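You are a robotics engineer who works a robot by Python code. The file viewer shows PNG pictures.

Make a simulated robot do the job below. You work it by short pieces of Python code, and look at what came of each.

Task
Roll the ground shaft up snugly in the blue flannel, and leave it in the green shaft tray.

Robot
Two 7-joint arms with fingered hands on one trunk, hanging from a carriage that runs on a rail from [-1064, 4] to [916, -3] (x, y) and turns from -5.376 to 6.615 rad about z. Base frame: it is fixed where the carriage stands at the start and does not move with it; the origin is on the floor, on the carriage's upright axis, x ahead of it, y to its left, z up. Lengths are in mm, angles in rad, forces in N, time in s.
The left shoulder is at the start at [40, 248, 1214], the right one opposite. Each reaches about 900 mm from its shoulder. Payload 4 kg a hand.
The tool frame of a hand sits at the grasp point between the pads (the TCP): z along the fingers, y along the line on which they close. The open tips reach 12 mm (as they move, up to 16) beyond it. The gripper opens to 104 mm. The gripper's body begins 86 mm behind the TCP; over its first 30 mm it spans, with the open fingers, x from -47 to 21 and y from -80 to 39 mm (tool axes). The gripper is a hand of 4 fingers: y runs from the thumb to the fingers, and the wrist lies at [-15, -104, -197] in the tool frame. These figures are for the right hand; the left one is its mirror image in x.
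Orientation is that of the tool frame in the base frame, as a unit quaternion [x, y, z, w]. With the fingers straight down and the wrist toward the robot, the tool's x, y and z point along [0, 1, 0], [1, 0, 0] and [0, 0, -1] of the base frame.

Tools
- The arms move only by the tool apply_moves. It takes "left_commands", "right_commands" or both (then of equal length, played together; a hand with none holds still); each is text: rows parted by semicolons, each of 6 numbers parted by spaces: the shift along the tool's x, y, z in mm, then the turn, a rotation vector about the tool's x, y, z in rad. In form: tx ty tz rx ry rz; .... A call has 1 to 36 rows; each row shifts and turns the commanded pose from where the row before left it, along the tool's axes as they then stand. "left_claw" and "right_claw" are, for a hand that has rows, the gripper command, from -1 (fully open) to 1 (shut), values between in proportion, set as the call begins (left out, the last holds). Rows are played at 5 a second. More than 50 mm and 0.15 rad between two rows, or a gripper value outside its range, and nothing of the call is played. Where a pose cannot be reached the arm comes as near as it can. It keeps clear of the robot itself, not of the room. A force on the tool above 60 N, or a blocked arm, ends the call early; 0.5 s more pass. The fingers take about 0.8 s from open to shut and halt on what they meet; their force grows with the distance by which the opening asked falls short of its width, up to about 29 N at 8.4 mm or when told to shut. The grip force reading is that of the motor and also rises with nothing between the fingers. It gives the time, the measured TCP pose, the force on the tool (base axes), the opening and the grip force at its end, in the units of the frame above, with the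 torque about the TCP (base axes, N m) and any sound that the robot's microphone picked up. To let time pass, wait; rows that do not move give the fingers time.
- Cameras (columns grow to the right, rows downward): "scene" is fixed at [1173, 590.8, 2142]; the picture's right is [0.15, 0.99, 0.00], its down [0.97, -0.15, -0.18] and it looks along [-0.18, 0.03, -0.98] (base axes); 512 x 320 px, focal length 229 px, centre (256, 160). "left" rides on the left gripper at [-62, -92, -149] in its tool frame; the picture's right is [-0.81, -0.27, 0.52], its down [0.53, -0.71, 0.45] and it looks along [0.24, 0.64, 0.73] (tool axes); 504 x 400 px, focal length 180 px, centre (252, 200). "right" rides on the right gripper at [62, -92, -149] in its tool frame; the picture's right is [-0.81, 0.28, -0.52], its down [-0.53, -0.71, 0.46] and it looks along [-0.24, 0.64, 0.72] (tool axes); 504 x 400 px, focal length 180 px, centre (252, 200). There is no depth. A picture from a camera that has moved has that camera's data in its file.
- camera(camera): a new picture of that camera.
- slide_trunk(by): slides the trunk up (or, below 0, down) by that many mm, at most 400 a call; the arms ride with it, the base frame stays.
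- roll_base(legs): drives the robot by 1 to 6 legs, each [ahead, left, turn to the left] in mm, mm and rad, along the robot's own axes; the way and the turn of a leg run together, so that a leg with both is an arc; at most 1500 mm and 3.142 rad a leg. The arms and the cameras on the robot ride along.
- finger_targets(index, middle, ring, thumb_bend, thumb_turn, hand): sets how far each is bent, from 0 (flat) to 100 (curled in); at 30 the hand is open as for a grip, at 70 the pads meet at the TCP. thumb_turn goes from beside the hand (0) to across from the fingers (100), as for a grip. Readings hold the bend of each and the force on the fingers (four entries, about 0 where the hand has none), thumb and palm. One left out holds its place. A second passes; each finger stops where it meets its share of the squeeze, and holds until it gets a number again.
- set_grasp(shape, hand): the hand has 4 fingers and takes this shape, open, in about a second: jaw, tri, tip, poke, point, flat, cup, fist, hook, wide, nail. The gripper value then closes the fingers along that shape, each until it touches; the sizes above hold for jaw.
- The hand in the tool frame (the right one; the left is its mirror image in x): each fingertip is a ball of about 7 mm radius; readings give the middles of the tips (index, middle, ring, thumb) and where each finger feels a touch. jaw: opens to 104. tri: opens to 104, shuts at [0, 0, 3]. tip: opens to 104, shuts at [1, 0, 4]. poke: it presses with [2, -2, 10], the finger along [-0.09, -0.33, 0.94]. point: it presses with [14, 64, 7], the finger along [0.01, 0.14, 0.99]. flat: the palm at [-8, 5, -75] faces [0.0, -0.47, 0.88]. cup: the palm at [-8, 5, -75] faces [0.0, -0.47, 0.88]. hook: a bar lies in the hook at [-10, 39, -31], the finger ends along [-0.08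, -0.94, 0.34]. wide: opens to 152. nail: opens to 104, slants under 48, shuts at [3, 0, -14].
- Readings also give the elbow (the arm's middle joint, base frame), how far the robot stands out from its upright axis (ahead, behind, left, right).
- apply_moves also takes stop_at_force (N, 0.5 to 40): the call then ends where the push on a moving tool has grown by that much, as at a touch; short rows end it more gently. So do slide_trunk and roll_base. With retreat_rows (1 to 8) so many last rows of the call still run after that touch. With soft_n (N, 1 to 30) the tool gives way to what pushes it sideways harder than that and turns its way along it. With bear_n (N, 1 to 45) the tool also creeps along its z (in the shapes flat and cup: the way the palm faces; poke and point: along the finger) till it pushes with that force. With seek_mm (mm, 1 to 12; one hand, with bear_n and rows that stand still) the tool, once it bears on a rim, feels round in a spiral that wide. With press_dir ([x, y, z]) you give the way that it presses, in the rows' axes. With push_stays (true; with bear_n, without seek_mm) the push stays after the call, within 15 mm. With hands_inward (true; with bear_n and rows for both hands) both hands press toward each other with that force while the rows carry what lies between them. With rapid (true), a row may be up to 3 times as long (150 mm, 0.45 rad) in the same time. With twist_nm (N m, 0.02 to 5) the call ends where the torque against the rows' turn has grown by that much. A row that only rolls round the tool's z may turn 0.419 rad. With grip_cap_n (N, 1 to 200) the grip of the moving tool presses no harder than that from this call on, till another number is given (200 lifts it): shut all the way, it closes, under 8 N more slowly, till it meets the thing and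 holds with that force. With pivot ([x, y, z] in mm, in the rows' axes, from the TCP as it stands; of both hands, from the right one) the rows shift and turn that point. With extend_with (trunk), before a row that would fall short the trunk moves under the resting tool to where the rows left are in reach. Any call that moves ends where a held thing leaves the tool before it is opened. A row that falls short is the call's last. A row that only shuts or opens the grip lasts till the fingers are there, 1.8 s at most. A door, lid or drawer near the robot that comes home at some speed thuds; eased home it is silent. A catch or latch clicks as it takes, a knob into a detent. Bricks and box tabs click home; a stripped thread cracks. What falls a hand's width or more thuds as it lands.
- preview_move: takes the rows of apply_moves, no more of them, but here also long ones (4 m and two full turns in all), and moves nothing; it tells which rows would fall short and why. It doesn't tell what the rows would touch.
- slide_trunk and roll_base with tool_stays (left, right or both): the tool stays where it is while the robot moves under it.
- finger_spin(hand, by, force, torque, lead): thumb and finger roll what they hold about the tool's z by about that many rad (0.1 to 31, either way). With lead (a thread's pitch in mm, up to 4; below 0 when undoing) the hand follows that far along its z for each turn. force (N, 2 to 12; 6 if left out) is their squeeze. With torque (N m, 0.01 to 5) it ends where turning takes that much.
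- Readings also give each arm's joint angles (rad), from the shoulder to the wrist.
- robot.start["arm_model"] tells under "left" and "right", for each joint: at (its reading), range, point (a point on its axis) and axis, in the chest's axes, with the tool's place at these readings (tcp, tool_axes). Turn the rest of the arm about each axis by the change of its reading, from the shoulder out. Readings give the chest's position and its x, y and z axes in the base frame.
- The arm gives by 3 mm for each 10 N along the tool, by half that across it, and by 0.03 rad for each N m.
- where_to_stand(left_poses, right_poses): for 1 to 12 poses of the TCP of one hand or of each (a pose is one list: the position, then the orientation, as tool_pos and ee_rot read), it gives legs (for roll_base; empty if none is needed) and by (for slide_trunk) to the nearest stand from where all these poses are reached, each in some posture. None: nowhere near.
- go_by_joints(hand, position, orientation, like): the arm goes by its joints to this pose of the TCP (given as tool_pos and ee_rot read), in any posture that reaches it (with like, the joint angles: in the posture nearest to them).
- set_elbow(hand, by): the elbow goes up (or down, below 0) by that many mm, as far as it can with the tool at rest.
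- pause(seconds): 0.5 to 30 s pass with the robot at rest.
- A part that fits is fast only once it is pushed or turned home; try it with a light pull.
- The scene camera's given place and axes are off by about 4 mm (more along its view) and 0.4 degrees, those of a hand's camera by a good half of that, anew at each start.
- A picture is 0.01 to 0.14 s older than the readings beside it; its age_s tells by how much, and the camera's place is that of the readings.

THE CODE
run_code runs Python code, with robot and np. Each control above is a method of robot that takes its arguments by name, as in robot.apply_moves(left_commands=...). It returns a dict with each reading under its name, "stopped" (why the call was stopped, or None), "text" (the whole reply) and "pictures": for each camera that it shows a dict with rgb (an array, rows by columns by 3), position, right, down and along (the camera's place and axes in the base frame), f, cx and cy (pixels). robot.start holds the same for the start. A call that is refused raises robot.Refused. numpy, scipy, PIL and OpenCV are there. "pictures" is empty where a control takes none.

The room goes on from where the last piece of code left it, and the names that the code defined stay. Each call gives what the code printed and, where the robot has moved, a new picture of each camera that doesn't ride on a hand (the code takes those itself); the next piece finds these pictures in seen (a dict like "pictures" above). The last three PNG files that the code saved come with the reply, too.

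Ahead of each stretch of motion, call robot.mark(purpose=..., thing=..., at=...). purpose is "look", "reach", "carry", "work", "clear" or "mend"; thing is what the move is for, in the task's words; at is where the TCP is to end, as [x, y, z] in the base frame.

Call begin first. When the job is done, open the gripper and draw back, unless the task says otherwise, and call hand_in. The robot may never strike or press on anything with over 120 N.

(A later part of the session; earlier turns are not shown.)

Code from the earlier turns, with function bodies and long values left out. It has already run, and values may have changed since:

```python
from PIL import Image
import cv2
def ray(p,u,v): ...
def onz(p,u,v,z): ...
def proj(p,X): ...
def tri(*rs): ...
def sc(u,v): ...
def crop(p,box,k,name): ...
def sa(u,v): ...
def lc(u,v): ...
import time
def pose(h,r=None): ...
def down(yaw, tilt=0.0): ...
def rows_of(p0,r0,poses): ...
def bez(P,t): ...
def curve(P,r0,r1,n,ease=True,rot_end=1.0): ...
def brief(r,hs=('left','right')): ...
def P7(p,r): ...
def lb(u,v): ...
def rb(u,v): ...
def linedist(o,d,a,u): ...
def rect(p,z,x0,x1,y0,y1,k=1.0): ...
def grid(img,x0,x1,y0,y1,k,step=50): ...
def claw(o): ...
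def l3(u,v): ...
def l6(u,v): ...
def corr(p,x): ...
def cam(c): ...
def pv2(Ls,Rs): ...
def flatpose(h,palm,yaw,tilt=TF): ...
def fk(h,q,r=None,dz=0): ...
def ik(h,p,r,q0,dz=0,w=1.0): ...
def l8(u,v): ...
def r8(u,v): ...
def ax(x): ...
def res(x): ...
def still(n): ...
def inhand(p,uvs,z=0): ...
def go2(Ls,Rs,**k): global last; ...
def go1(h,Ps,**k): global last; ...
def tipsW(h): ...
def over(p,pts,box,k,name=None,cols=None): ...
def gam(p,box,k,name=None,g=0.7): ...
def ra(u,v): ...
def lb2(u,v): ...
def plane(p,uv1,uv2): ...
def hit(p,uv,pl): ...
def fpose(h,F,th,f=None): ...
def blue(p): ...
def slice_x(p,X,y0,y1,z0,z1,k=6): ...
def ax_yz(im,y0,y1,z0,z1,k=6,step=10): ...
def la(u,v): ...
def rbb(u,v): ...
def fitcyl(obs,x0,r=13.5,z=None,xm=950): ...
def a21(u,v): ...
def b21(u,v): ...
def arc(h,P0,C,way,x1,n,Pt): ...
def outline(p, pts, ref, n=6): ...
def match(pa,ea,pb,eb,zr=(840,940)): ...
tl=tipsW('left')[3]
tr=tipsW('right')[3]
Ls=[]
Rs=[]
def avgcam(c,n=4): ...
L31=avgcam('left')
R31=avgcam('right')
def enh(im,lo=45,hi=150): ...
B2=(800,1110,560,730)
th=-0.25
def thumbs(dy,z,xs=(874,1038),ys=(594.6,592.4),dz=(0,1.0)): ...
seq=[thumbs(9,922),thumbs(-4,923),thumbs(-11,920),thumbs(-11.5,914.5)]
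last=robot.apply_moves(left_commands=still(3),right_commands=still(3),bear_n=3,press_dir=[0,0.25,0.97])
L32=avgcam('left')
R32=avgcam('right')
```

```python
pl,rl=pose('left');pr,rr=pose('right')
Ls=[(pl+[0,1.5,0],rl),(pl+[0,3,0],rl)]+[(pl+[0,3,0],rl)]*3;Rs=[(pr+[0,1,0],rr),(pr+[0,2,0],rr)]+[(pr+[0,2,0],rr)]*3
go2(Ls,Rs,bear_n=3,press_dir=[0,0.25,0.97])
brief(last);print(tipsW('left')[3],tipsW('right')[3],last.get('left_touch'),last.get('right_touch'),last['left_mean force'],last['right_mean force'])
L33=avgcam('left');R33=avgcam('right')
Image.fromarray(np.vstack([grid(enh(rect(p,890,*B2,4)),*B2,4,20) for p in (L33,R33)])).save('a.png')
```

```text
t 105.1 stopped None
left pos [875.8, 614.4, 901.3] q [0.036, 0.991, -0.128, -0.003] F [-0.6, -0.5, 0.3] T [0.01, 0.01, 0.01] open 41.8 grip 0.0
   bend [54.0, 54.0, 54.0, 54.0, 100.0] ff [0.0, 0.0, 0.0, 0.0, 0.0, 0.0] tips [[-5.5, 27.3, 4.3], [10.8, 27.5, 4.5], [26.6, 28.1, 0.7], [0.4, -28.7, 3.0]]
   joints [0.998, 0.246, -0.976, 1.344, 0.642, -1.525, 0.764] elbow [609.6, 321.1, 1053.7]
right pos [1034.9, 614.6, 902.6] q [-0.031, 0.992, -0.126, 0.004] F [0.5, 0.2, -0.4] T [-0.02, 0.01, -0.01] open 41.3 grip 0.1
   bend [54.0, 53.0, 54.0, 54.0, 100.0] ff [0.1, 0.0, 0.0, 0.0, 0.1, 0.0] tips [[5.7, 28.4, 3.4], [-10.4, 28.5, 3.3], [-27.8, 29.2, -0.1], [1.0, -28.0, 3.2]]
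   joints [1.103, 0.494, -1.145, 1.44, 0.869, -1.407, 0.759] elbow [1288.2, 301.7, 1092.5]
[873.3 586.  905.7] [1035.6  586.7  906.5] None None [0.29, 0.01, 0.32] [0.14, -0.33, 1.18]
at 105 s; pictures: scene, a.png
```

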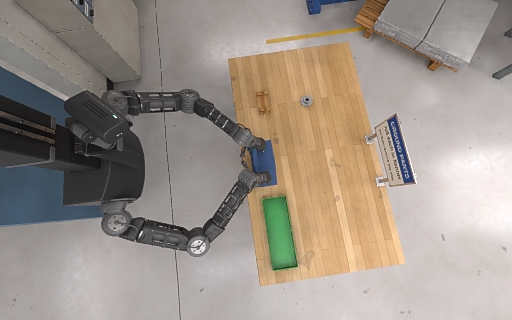

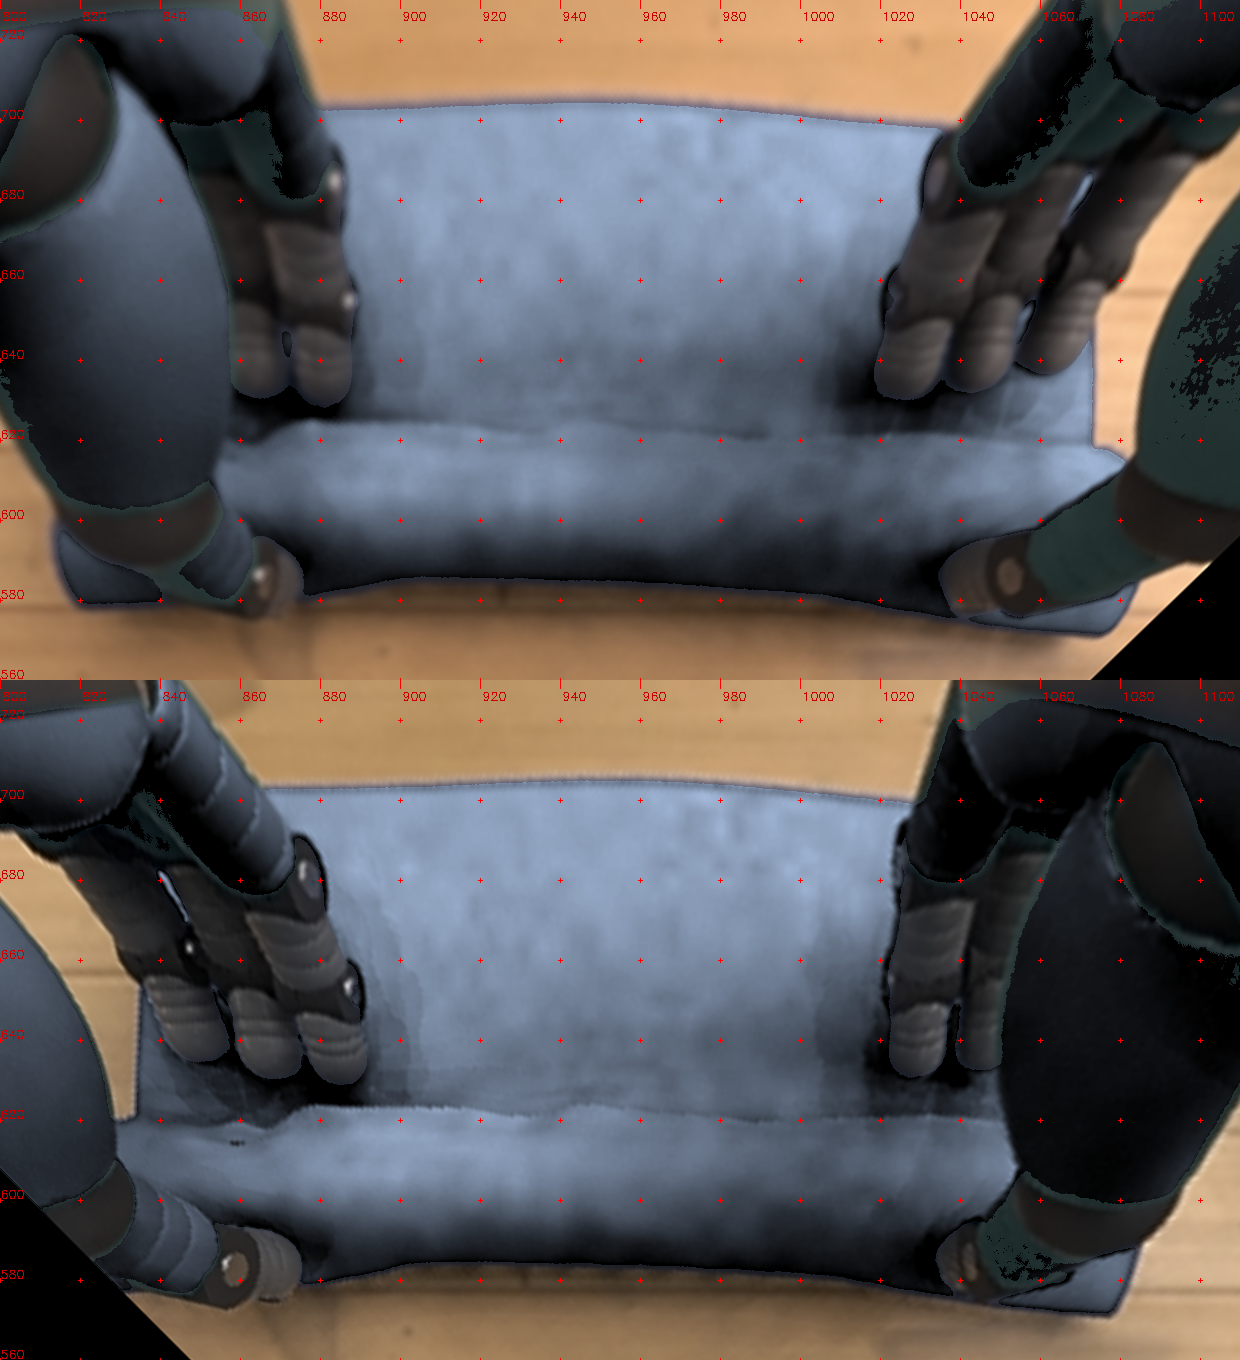

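```python
pl,rl=pose('left');pr,rr=pose('right')
tl=tipsW('left')[3];tr=tipsW('right')[3];print(tipsW('left'),tipsW('right'))
Ls=[];Rs=[]
for yt,th,dy,dz in [(-25,-0.33,0.5,0.5),(-21,-0.40,1.5,1.2),(-20.7,-0.42,2.5,1.5)]:
    Ls.append(fpose('left',[873.3,586+dy,905.7+dz],th,[0.2,yt,3.2]));Rs.append(fpose('right',[1036,585.5+dy,906.5+dz],th,[0.4,yt,3.2]))
for p,r in Ls+Rs: print(p,p+r.apply([0,19.3,4.2]))
go2(Ls,Rs,left_claw=claw(24),right_claw=claw(24),grip_cap_n=6)
brief(last);print(tipsW('left'),tipsW('right'),last.get('left_touch'),last.get('right_touch'))
L34=avgcam('left');R34=avgcam('right')
Image.fromarray(np.vstack([grid(enh(rect(p,890,*B2,4)),*B2,4,20) for p in (L34,R34)])).save('a.png')
print(L34['position'],R34['position'])
```

```text
[[883.1 639.2 890.2]
 [866.9 640.6 889.9]
 [851.2 643.2 893.4]
 [873.3 586.  905.7]] [[1027.5  640.8  892.2]
 [1043.6  642.   892.3]
 [1060.9  644.6  895.4]
 [1035.6  586.7  906.5]]
[875.2 611.1 901.1] [876.4 628.  890.9]
[874.9 608.  901.7] [876.1 624.1 890.3]
[874.9 608.6 901.7] [876.  624.5 890. ]
[1034.9  610.7  901.9] [1033.9  627.5  891.7]
[1035.2  607.6  902.5] [1034.2  623.7  891.1]
[1035.2  608.2  902.5] [1034.2  624.1  890.8]
t 106.4 stopped None
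left pos [875.3, 609.1, 900.6] q [0.032, 0.978, -0.207, -0.009] F [-0.3, 0.4, 0.8] T [0.04, -0.04, 0.03] open 25.6 grip 5.7
   bend [61.0, 61.0, 64.0, 60.0, 100.0] ff [2.5, 0.0, 0.1, 0.1, 0.2, 0.0] tips [[-6.3, 18.3, 3.6], [11.4, 20.4, 3.3], [27.1, 15.1, 0.1], [0.5, -18.8, 3.6]]
   joints [1.049, 0.175, -0.953, 1.183, 0.733, -1.614, 0.696] elbow [633.5, 331.9, 1068.9]
right pos [1036.2, 608.3, 903.4] q [-0.029, 0.977, -0.21, 0.007] F [0.3, 0.3, 0.3] T [0.02, -0.03, -0.01] open 27.5 grip 5.6
   bend [62.0, 60.0, 63.0, 60.0, 100.0] ff [1.8, 0.1, 0.0, 0.0, 0.6, 0.0] tips [[5.8, 17.7, 4.7], [-11.0, 20.1, 3.1], [-27.0, 16.4, -0.3], [0.5, -18.2, 1.6]]
   joints [1.143, 0.415, -1.131, 1.281, 0.981, -1.517, 0.67] elbow [1264.1, 317.9, 1099.2]
[[882.6 623.9 889.9]
 [865.  627.1 889.4]
 [849.1 624.6 894.5]
 [873.6 590.5 904.9]] [[1029.6  622.1  891.8]
 [1046.2  626.   892.3]
 [1062.3  625.   897. ]
 [1036.7  591.1  909.4]] [[-7.1, 13.1, 4.4], None, None, None] [[7.8, 12.8, 6.3], None, None, [0.4, -11.1, 5.0]]
[ 935.8  574.8 1074.9] [ 978.   579.9 1078. ]
at 108 s; pictures: scene, a.png
```

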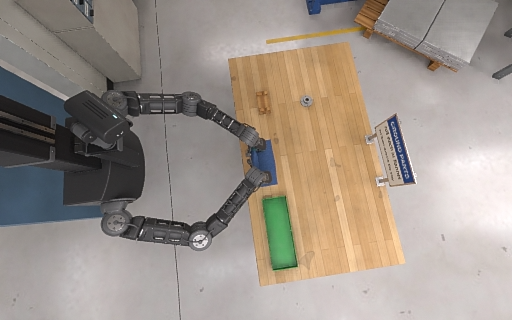

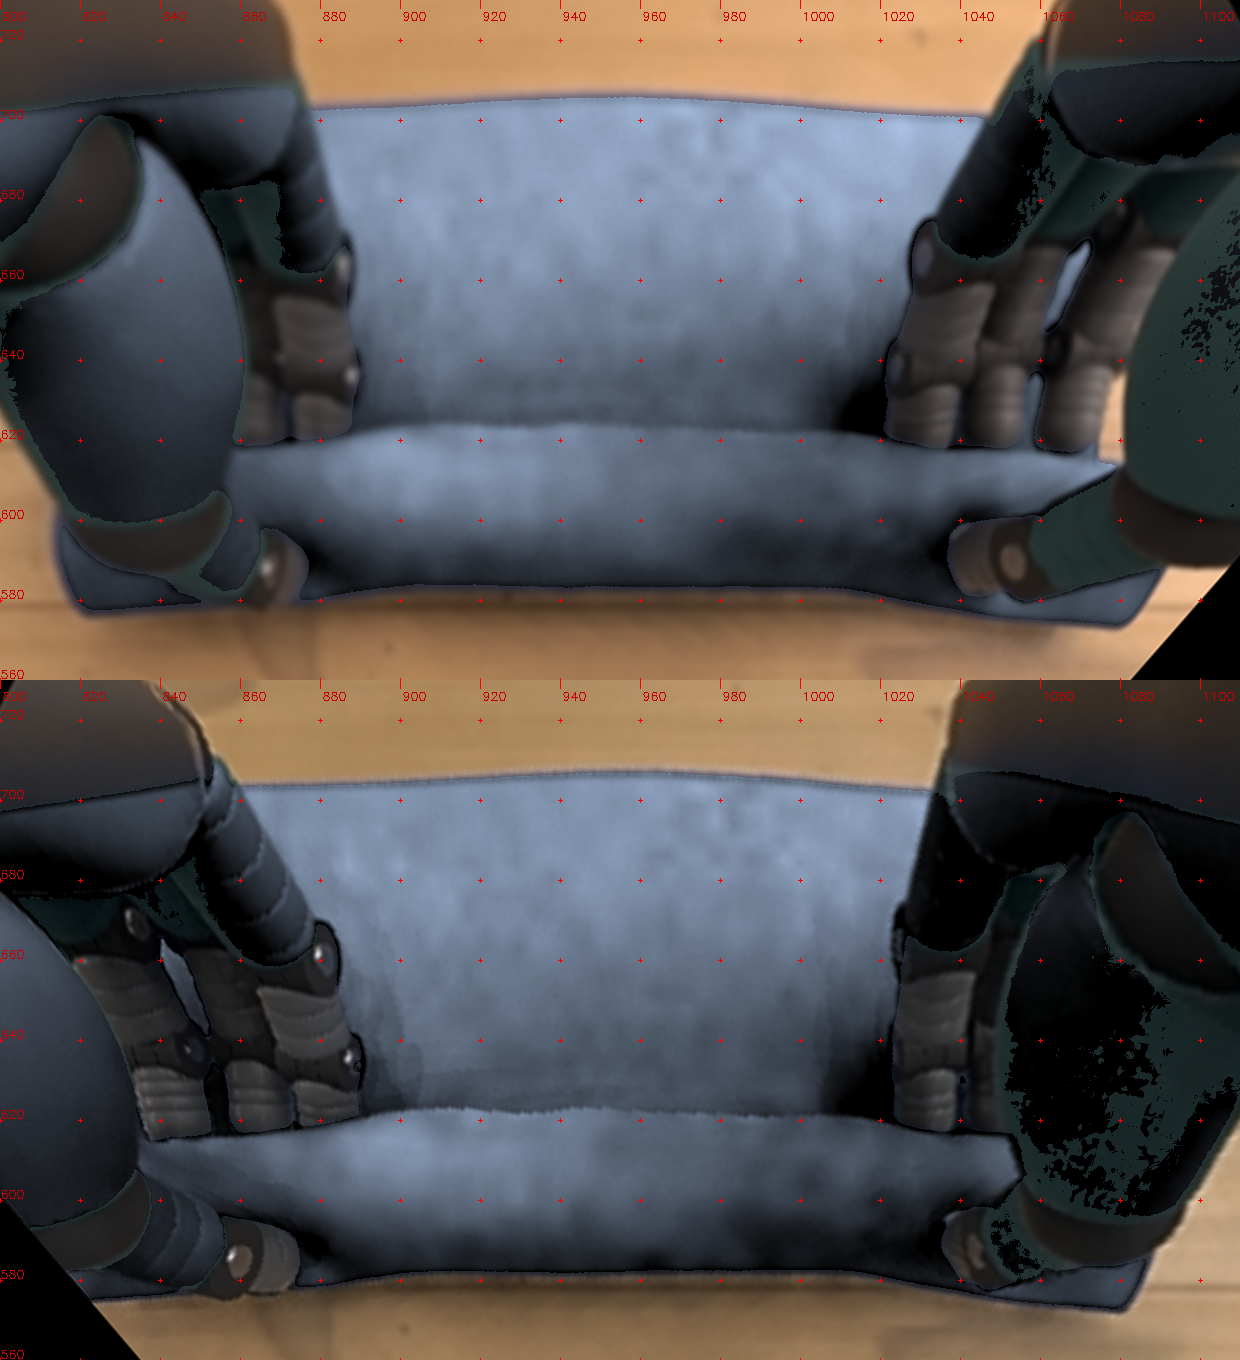

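```python
pl,rl=pose('left');pr,rr=pose('right')
def stroke(p,r,phi0,rho,s,uu):
    out=[]
    for u in uu:
        ph=phi0+s*u/rho
        out.append((p+[0.02*s*u,s*u+rho*(np.sin(ph)-np.sin(phi0)),rho*(np.cos(ph)-np.cos(phi0))],r))
    return out
uu=[0.04,0.11,0.2,0.3,0.41,0.52,0.63,0.74,0.84,0.93,1.0]
Ls=stroke(pl,rl,np.radians(-50),20.5,25,uu);Rs=stroke(pr,rr,np.radians(-38),20.5,24,uu)
robot.mark(purpose='work',thing='ground shaft in blue flannel',at=Ls[-1][0].round().tolist())
go2(Ls,Rs,bear_n=3,press_dir=[0,0.41,0.91])
brief(last);print(tipsW('left'),tipsW('right'),last.get('left_touch'),last.get('right_touch'))
L35=avgcam('left');R35=avgcam('right')
Image.fromarray(np.vstack([grid(enh(rect(p,890,*B2,4)),*B2,4,20) for p in (L35,R35)])).save('a.png')
gam(L35,(200,30,504,330),4,'b.png',0.7);gam(R35,(0,30,304,330),4,'c.png',0.7)
print(L35['position'],R35['position'])
```

```text
t 109.9 stopped stopped in row 8 (right hand): the held thing left the tool; the commanded pose is now the measured one
left pos [875.2, 635.5, 903.1] q [0.031, 0.978, -0.207, -0.009] F [0.3, 1.0, -0.7] T [-0.03, -0.01, 0.0] open 18.9 grip 1.0
   bend [62.0, 62.0, 68.0, 62.0, 100.0] ff [1.5, 0.2, 0.0, 0.1, 0.1, 0.0] tips [[-6.3, 16.6, 4.1], [11.2, 17.1, 4.1], [27.3, 10.6, -0.2], [0.2, -19.7, 3.6]]
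   joints [1.101, 0.117, -0.946, 1.026, 0.733, -1.567, 0.63] elbow [650.2, 338.7, 1082.6]
right pos [1036.7, 636.0, 905.0] q [-0.028, 0.977, -0.21, 0.008] F [0.4, -0.5, -0.2] T [-0.02, -0.01, -0.01] open 23.0 grip 0.1
   bend [61.0, 61.0, 61.0, 62.0, 100.0] ff [0.0, 0.0, 0.0, 0.1, 0.1, 0.0] tips [[5.9, 19.1, 3.9], [-10.9, 18.8, 4.5], [-27.3, 18.3, 0.0], [-1.2, -20.7, 2.7]]
   joints [1.178, 0.349, -1.124, 1.133, 0.979, -1.489, 0.599] elbow [1246.5, 323.8, 1105.6]
[[882.3 648.6 892.6]
 [864.9 650.2 892.5]
 [848.6 647.  899.1]
 [873.8 616.1 907.8]] [[1029.9  651.4  893.6]
 [1046.7  651.9  893.2]
 [1063.   654.2  897.6]
 [1039.   616.1  911.1]] [[-7.0, 11.2, 6.1], None, None, None] None
[ 936.   601.1 1077.5] [ 978.7  605.9 1079.1]
at 110 s; pictures: scene, a.png, b.png, c.png
```

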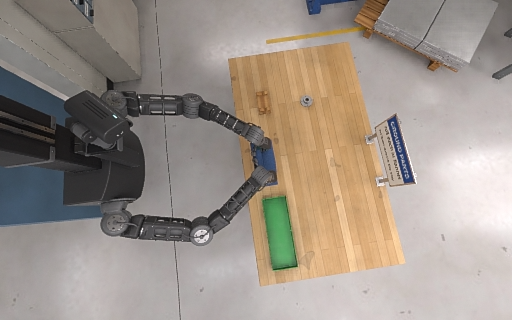

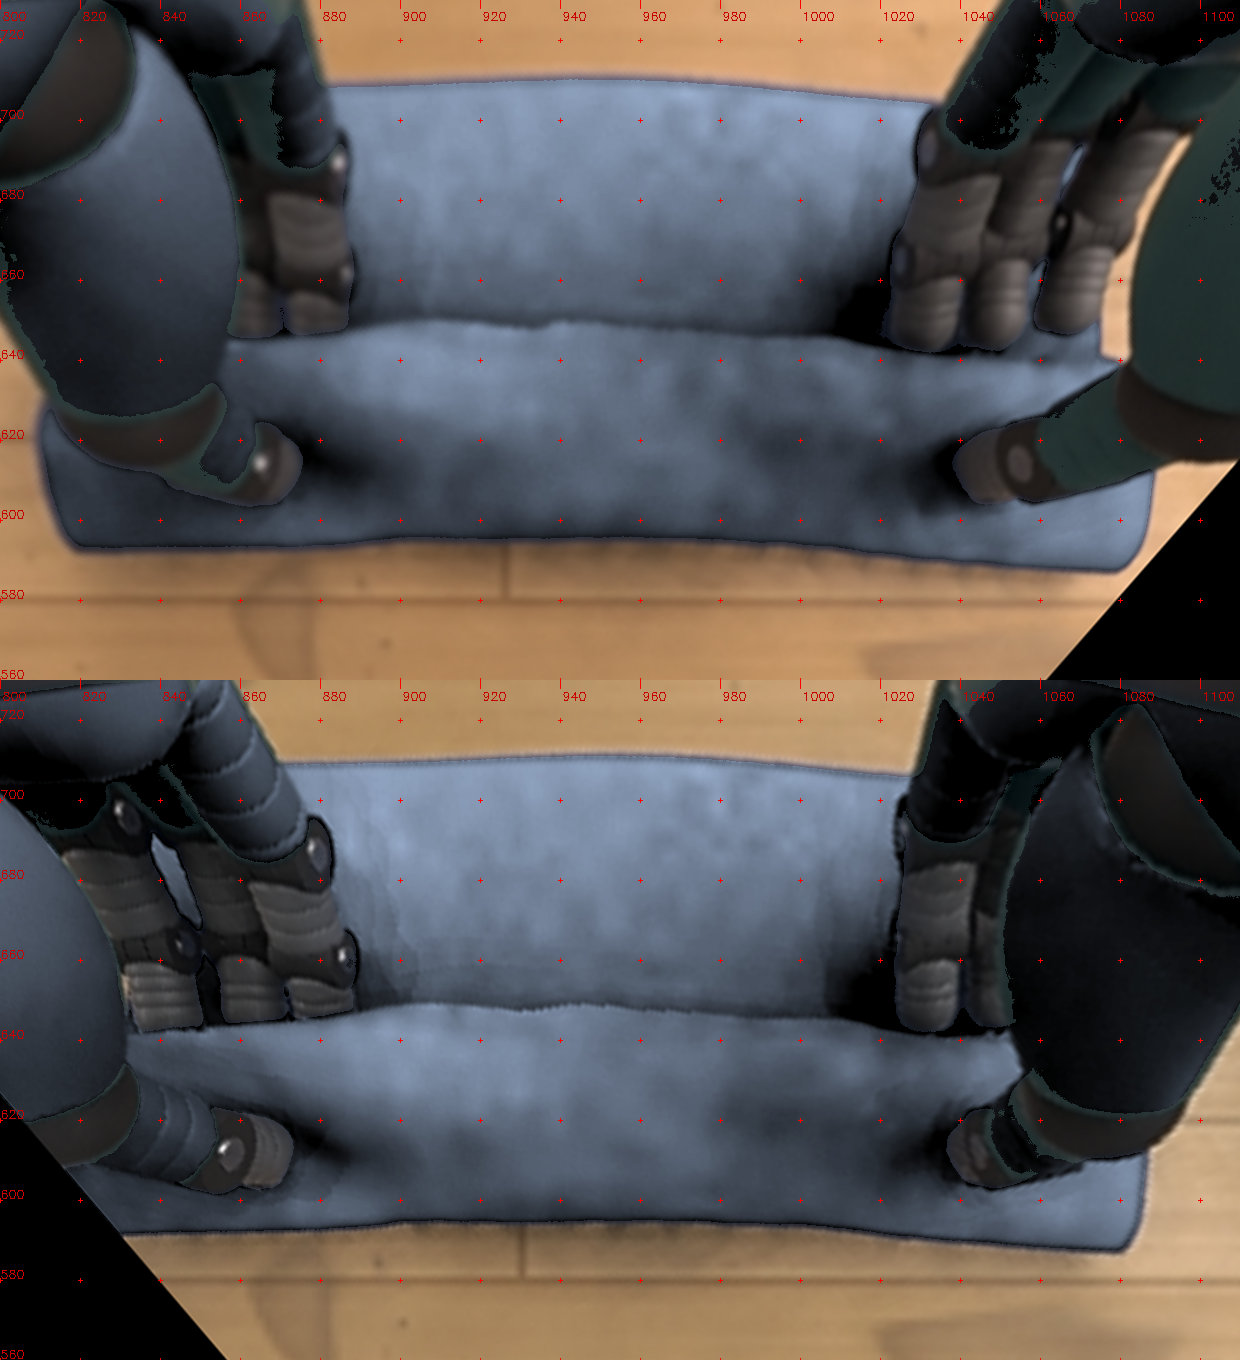

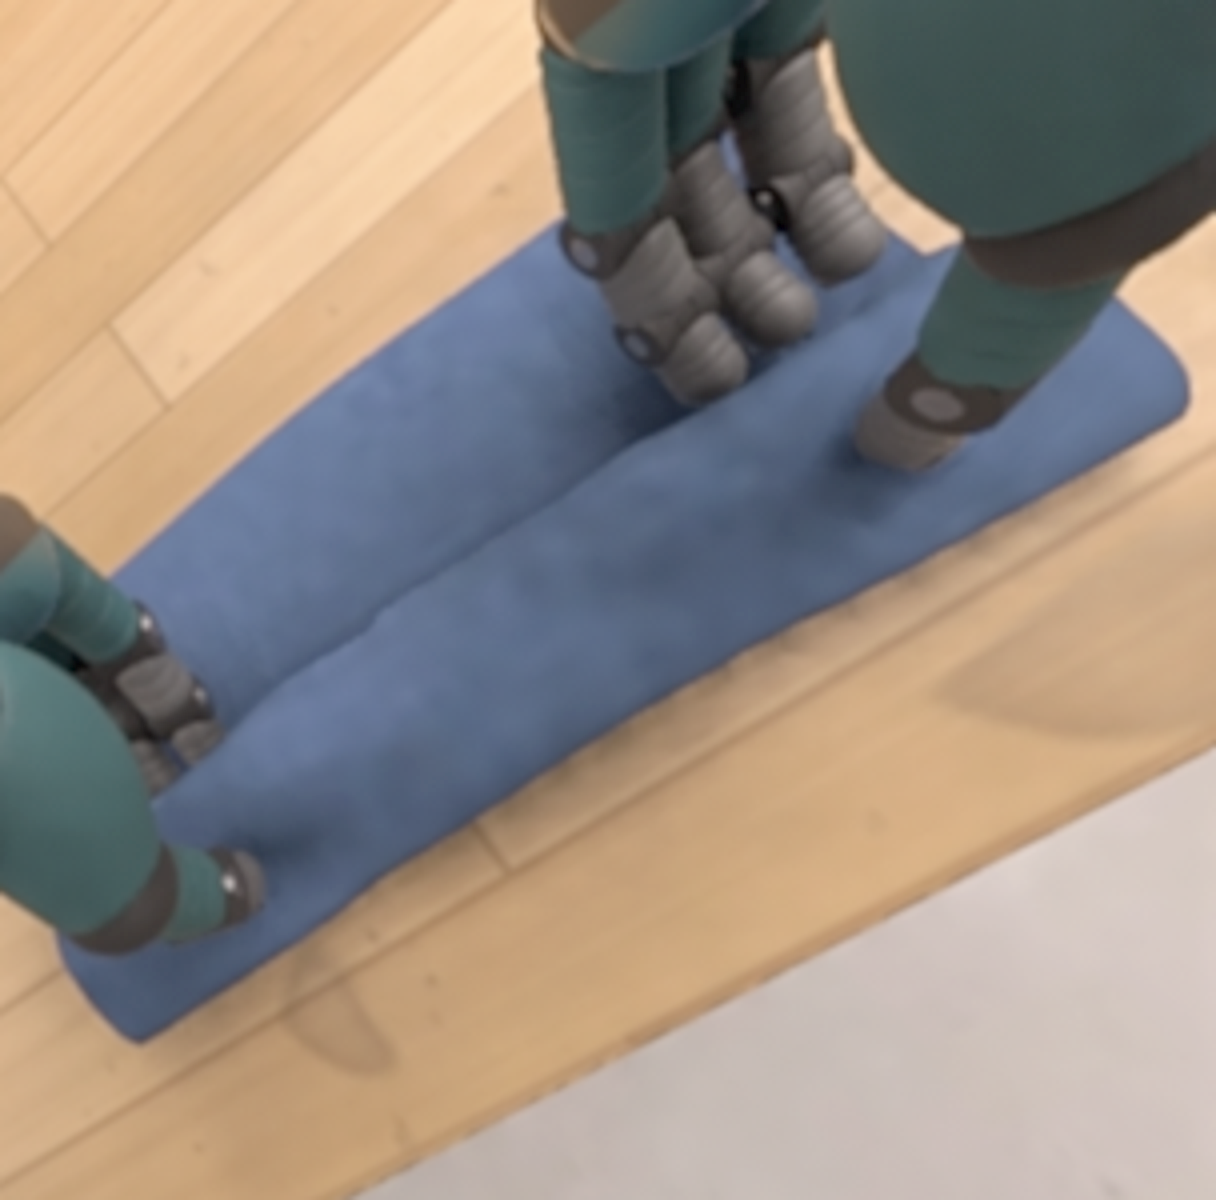

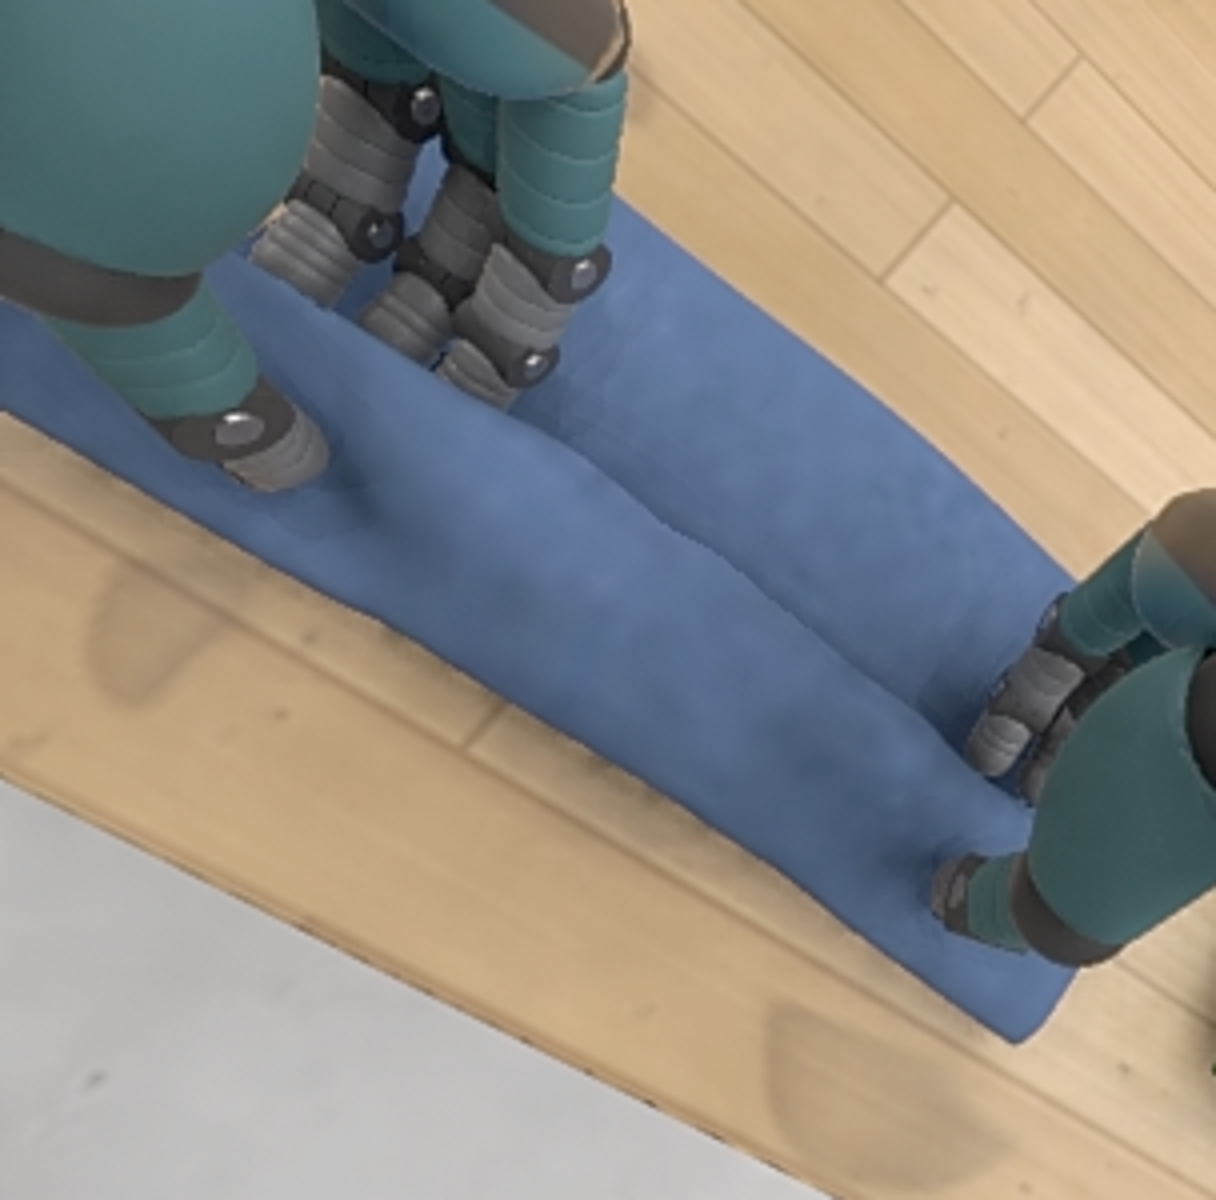

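```python
robot.mark(purpose='mend',thing='ground shaft in blue flannel',at=[875,602,904])
th=-0.42
fL=[2.5,24.3,4.1];fR=[-2.5,24.3,4.1]
pl,rl=pose('left');pr,rr=pose('right')
Ls=[(pl+[0,0.5,4],rl),fpose('left',[874,656,901],th,fL),fpose('left',[874,651,905.5],th,fL)]
Rs=[(pr+[0,-1,4],rr),fpose('right',[1037,654,902],th,fR),fpose('right',[1037,649,906.3],th,fR)]
go2(Ls,Rs,left_claw=claw(34),right_claw=claw(34),grip_cap_n=200)
print(tipsW('left'),tipsW('right'),last['stopped'])
L36=avgcam('left');R36=avgcam('right')
Image.fromarray(np.vstack([grid(enh(rect(p,890,*B2,4)),*B2,4,20) for p in (L36,R36)])).save('a.png')
```

```text
[[882.3 648.1 905.5]
 [864.8 649.6 905.6]
 [849.  652.7 908.5]
 [873.6 605.4 926.2]] [[1029.4  645.7  905.6]
 [1045.5  647.2  906.2]
 [1061.5  649.7  909.9]
 [1036.8  601.1  926.7]] None
at 111 s; pictures: scene, a.png
```

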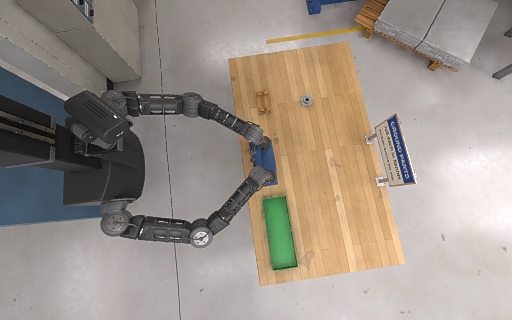

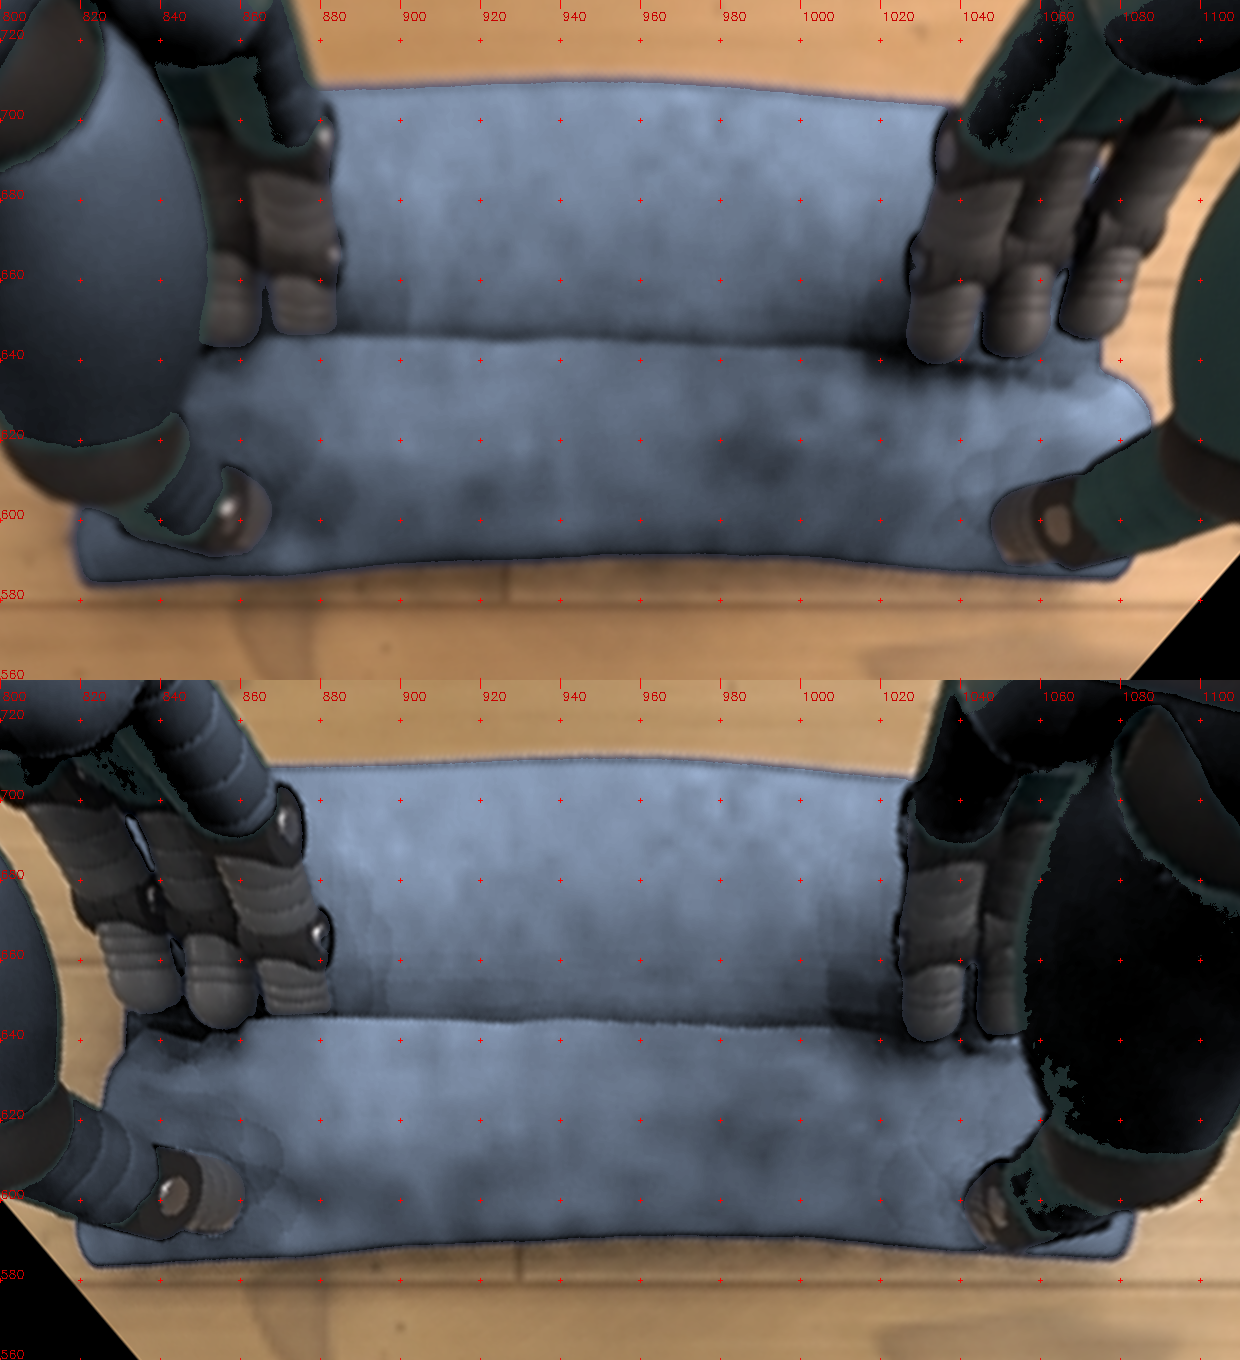

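```python
L=avgcam('left'); R=avgcam('right')
Image.fromarray(np.vstack([grid(enh(rect(p,890,*B2,4)),*B2,4,20) for p in (L,R)])).save('a.png')
Image.fromarray(np.hstack([L['rgb'],R['rgb']]).astype(np.uint8)).resize((2016,800),Image.LANCZOS).save('b.png')
print(last['text'])
```

```text
clock: 111.2
left_tool_pos: [874.6, 628.8, 918.7]
left_ee_rot: [0.035, 0.977, -0.21, -0.006]
left_wrist_force: [-0.1, -0.2, 0.3]
left_wrist_torque: [-0.02, 0.0, 0.03]
left_opening: 33.7
left_grip_force: 0.1
left_shape: jaw
left_bend: [57.0, 57.0, 57.0, 57.0, 100.0]
left_finger forces: [0.1, 0.0, 0.0, 0.0, 0.1, 0.0]
left_fingertips: [[-6.3, 23.5, 3.9], [11.3, 23.7, 3.7], [27.3, 24.2, 0.2], [-0.7, -24.4, 2.8]]
left_joint angles: [1.108, 0.131, -0.932, 1.07, 0.747, -1.609, 0.635]
left_elbow: [645.5, 338.8, 1083.8]
right_tool_pos: [1036.2, 625.8, 919.6]
right_ee_rot: [-0.028, 0.977, -0.21, 0.007]
right_wrist_force: [0.0, 0.2, 0.5]
right_wrist_torque: [0.02, 0.0, 0.01]
right_opening: 32.3
right_grip_force: 0.1
right_shape: jaw
right_bend: [57.0, 57.0, 57.0, 58.0, 100.0]
right_finger forces: [0.0, 0.1, 0.1, 0.0, 0.1, 0.1]
right_fingertips: [[5.7, 24.2, 4.4], [-10.5, 24.5, 3.7], [-26.6, 24.4, -0.3], [0.8, -25.4, 3.7]]
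right_joint angles: [1.182, 0.372, -1.114, 1.197, 0.984, -1.527, 0.627]
right_elbow: [1252.5, 324.8, 1105.8]
left joints allow a turn about the tool's z of: [1.222, -0.698]
right joints allow a turn about the tool's z of: [0.698, -1.222]
trunk travel left (down, up): [-336.0, 427.0]
robot x, y, heading: [907.1, -1.9, 1.554]
stands out: [707.0, 94.0, 349.0, 423.0]
chest position: [906.5, -3.2, 1214.5]
chest axes: [[0.0164, 0.9999, 0.0], [-0.9999, 0.0164, 0.0], [0.0, 0.0, 1.0]]
at 111 s; pictures: a.png
```

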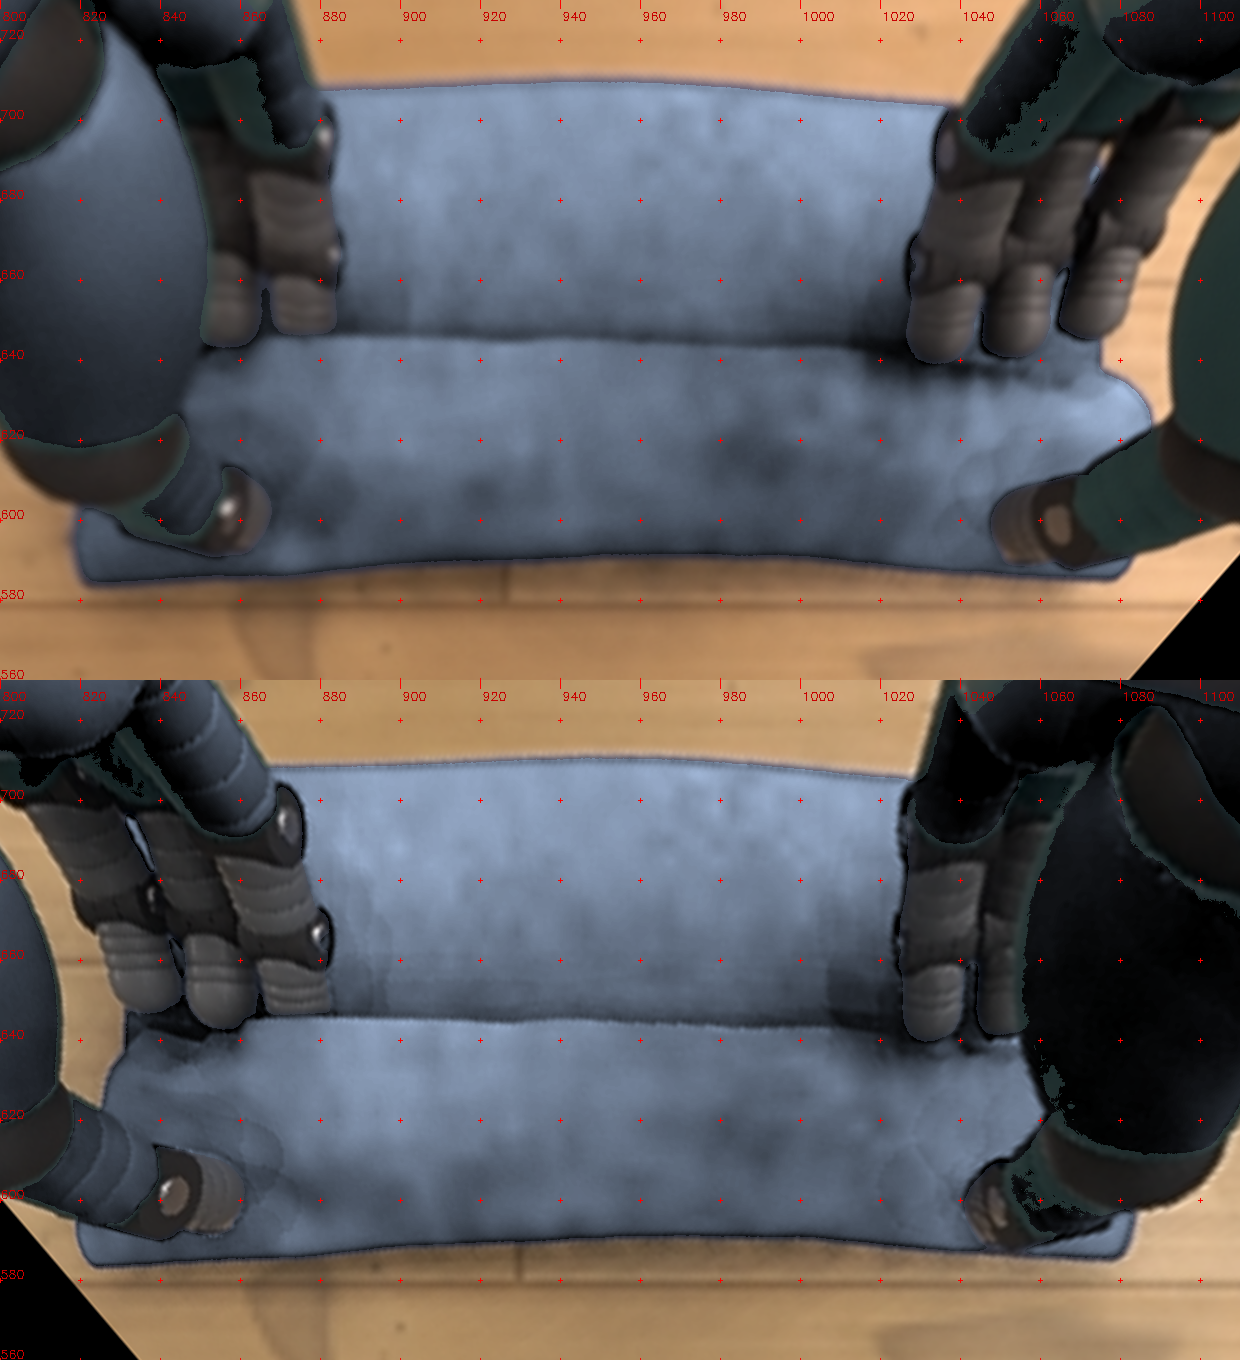

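```python
PL,PR=L,R
from scipy.spatial.transform import Rotation as R
Image.fromarray(np.hstack([PL['rgb'],PR['rgb']]).astype(np.uint8)).resize((2016,800),Image.LANCZOS).save('b2.png')
print(tipsW('left'),tipsW('right'))
print(PL['position'],PR['position'])
for nm,p in (('L',PL),('R',PR)):
    for h in ('left','right'):
        print(nm,h,[np.round(proj(p,t),1) for t in tipsW(h)])
```

```text
[[882.3 648.1 905.5]
 [864.8 649.6 905.6]
 [849.  652.7 908.5]
 [873.6 605.4 926.2]] [[1029.4  645.7  905.6]
 [1045.5  647.2  906.2]
 [1061.5  649.7  909.9]
 [1036.8  601.1  926.7]]
[ 934.4  595.3 1093.7] [ 976.6  596.7 1093.3]
L left [array([250.5, 210.4]), array([238. , 218.2]), array([225.2, 223.9]), array([259. , 250.7])]
L right [array([372.7, 121.6]), array([387.8, 108.1]), array([404.1,  91.1]), array([432.9, 139.5])]
R left [array([129.1, 121.1]), array([112.3, 106.9]), array([96.5, 90.1]), array([ 69.3, 137. ])]
R right [array([250.8, 212.6]), array([262.8, 219.6]), array([276. , 225.5]), array([240.6, 254.9])]
at 111 s; pictures: none, as the robot has not moved
```

```python
import os
print(os.getcwd(),os.path.getsize('b2.png'))
a=np.hstack([gam(PL,(195,175,305,275),6),gam(PR,(195,175,305,275),6)])
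b=np.hstack([gam(PR,(55,70,165,170),6),gam(PL,(340,70,450,170),6)])
Image.fromarray(np.vstack([a,b])).save('a.png')
```

```text
/workdir/runs/start0 1166379
at 111 s; pictures: a.png
```

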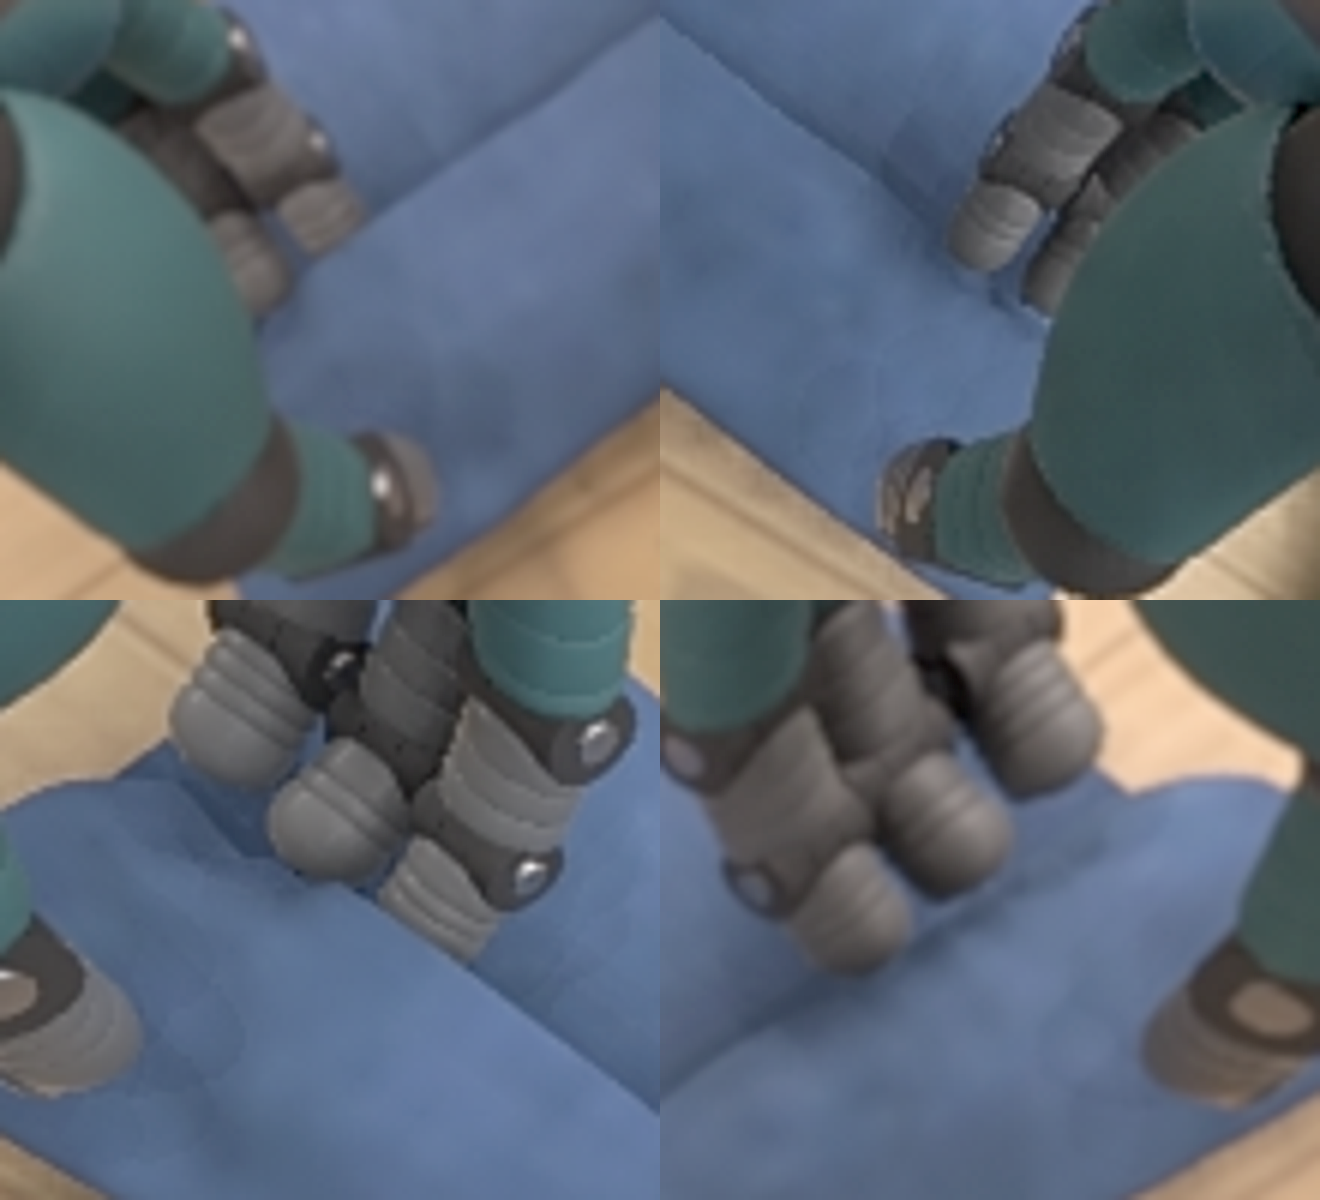

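```python
def avgf(c,n=16):
    ps=[cam(c) for _ in range(n)];q=dict(ps[-1]);q['f32']=np.mean([p['rgb'].astype(np.float32) for p in ps],0);q['rgb']=q['f32'].astype(np.uint8);return q
PL=avgf('left');PR=avgf('right')
from scipy import ndimage as ndi
def samp(p,W):
    D=W-p['position'];zz=D@p['along']
    u=p['cx']+p['f']*(D@p['right'])/zz-0.5;v=p['cy']+p['f']*(D@p['down'])/zz-0.5
    g=np.log(p['f32'].mean(-1)+1)
    return ndi.map_coordinates(g,[v,u],order=3)
def prof(PL,PR,ys,xr=(895,1010),zs=np.arange(872,925,1.0)):
    xs=np.arange(xr[0],xr[1],1.0);out=[]
    for z in zs:
        X,Y=np.meshgrid(xs,ys);W=np.stack([X,Y,np.full_like(X,z)],-1)
        a=samp(PL,W);b=samp(PR,W)
        hp=lambda a:ndi.gaussian_filter1d(a,1.2,axis=1)-ndi.gaussian_filter1d(a,6,axis=1)
        a=hp(a)[:,8:-8];b=hp(b)[:,8:-8]
        sm=lambda q:ndi.gaussian_filter1d(q.sum(1),1.0)
        out.append(sm(a*b)/np.sqrt(sm(a*a)*sm(b*b)))
    return zs,np.array(out)
ys=np.arange(580,712,1.0)
zs,C=prof(PL,PR,ys)
im=cv2.resize((np.clip(C[::-1],0,1)**3*255).astype(np.uint8),None,fx=8,fy=8,interpolation=cv2.INTER_NEAREST)
Image.fromarray(im).save('a.png')
for i in range(0,len(ys),3): print(ys[i],zs[C[:,i].argmax()],round(C[:,i].max(),2),end=' | ')
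xs=np.arange(860,1050,.25);yy=np.arange(715,580,-.25);X,Y=np.meshgrid(xs,yy)
o=[]
for p in (PL,PR):
    a=samp(p,np.stack([X,Y,np.full_like(X,900)],-1));a=a-ndi.gaussian_filter1d(a,40,axis=1);o.append(np.clip(128+a*1500,0,255).astype(np.uint8))
Image.fromarray(np.hstack(o)).save('c.png')
```

```text
580.0 872.0 0.62 | 583.0 872.0 0.49 | 586.0 872.0 0.39 | 589.0 872.0 0.12 | 592.0 872.0 0.17 | 595.0 914.0 0.22 | 598.0 901.0 0.5 | 601.0 902.0 0.74 | 604.0 899.0 0.78 | 607.0 899.0 0.77 | 610.0 900.0 0.77 | 613.0 902.0 0.79 | 616.0 901.0 0.82 | 619.0 899.0 0.76 | 622.0 897.0 0.64 | 625.0 904.0 0.73 | 628.0 904.0 0.63 | 631.0 917.0 0.48 | 634.0 920.0 0.34 | 637.0 899.0 0.4 | 640.0 894.0 0.57 | 643.0 898.0 0.64 | 646.0 887.0 0.56 | 649.0 889.0 0.57 | 652.0 881.0 0.76 | 655.0 877.0 0.82 | 658.0 873.0 0.76 | 661.0 873.0 0.66 | 664.0 872.0 0.52 | 667.0 876.0 0.63 | 670.0 875.0 0.83 | 673.0 874.0 0.91 | 676.0 874.0 0.92 | 679.0 875.0 0.91 | 682.0 874.0 0.89 | 685.0 874.0 0.89 | 688.0 876.0 0.93 | 691.0 875.0 0.95 | 694.0 873.0 0.96 | 697.0 873.0 0.96 | 700.0 872.0 0.93 | 703.0 874.0 0.95 | 706.0 873.0 0.98 | 709.0 873.0 0.98 |
at 111 s; pictures: a.png, c.png
```

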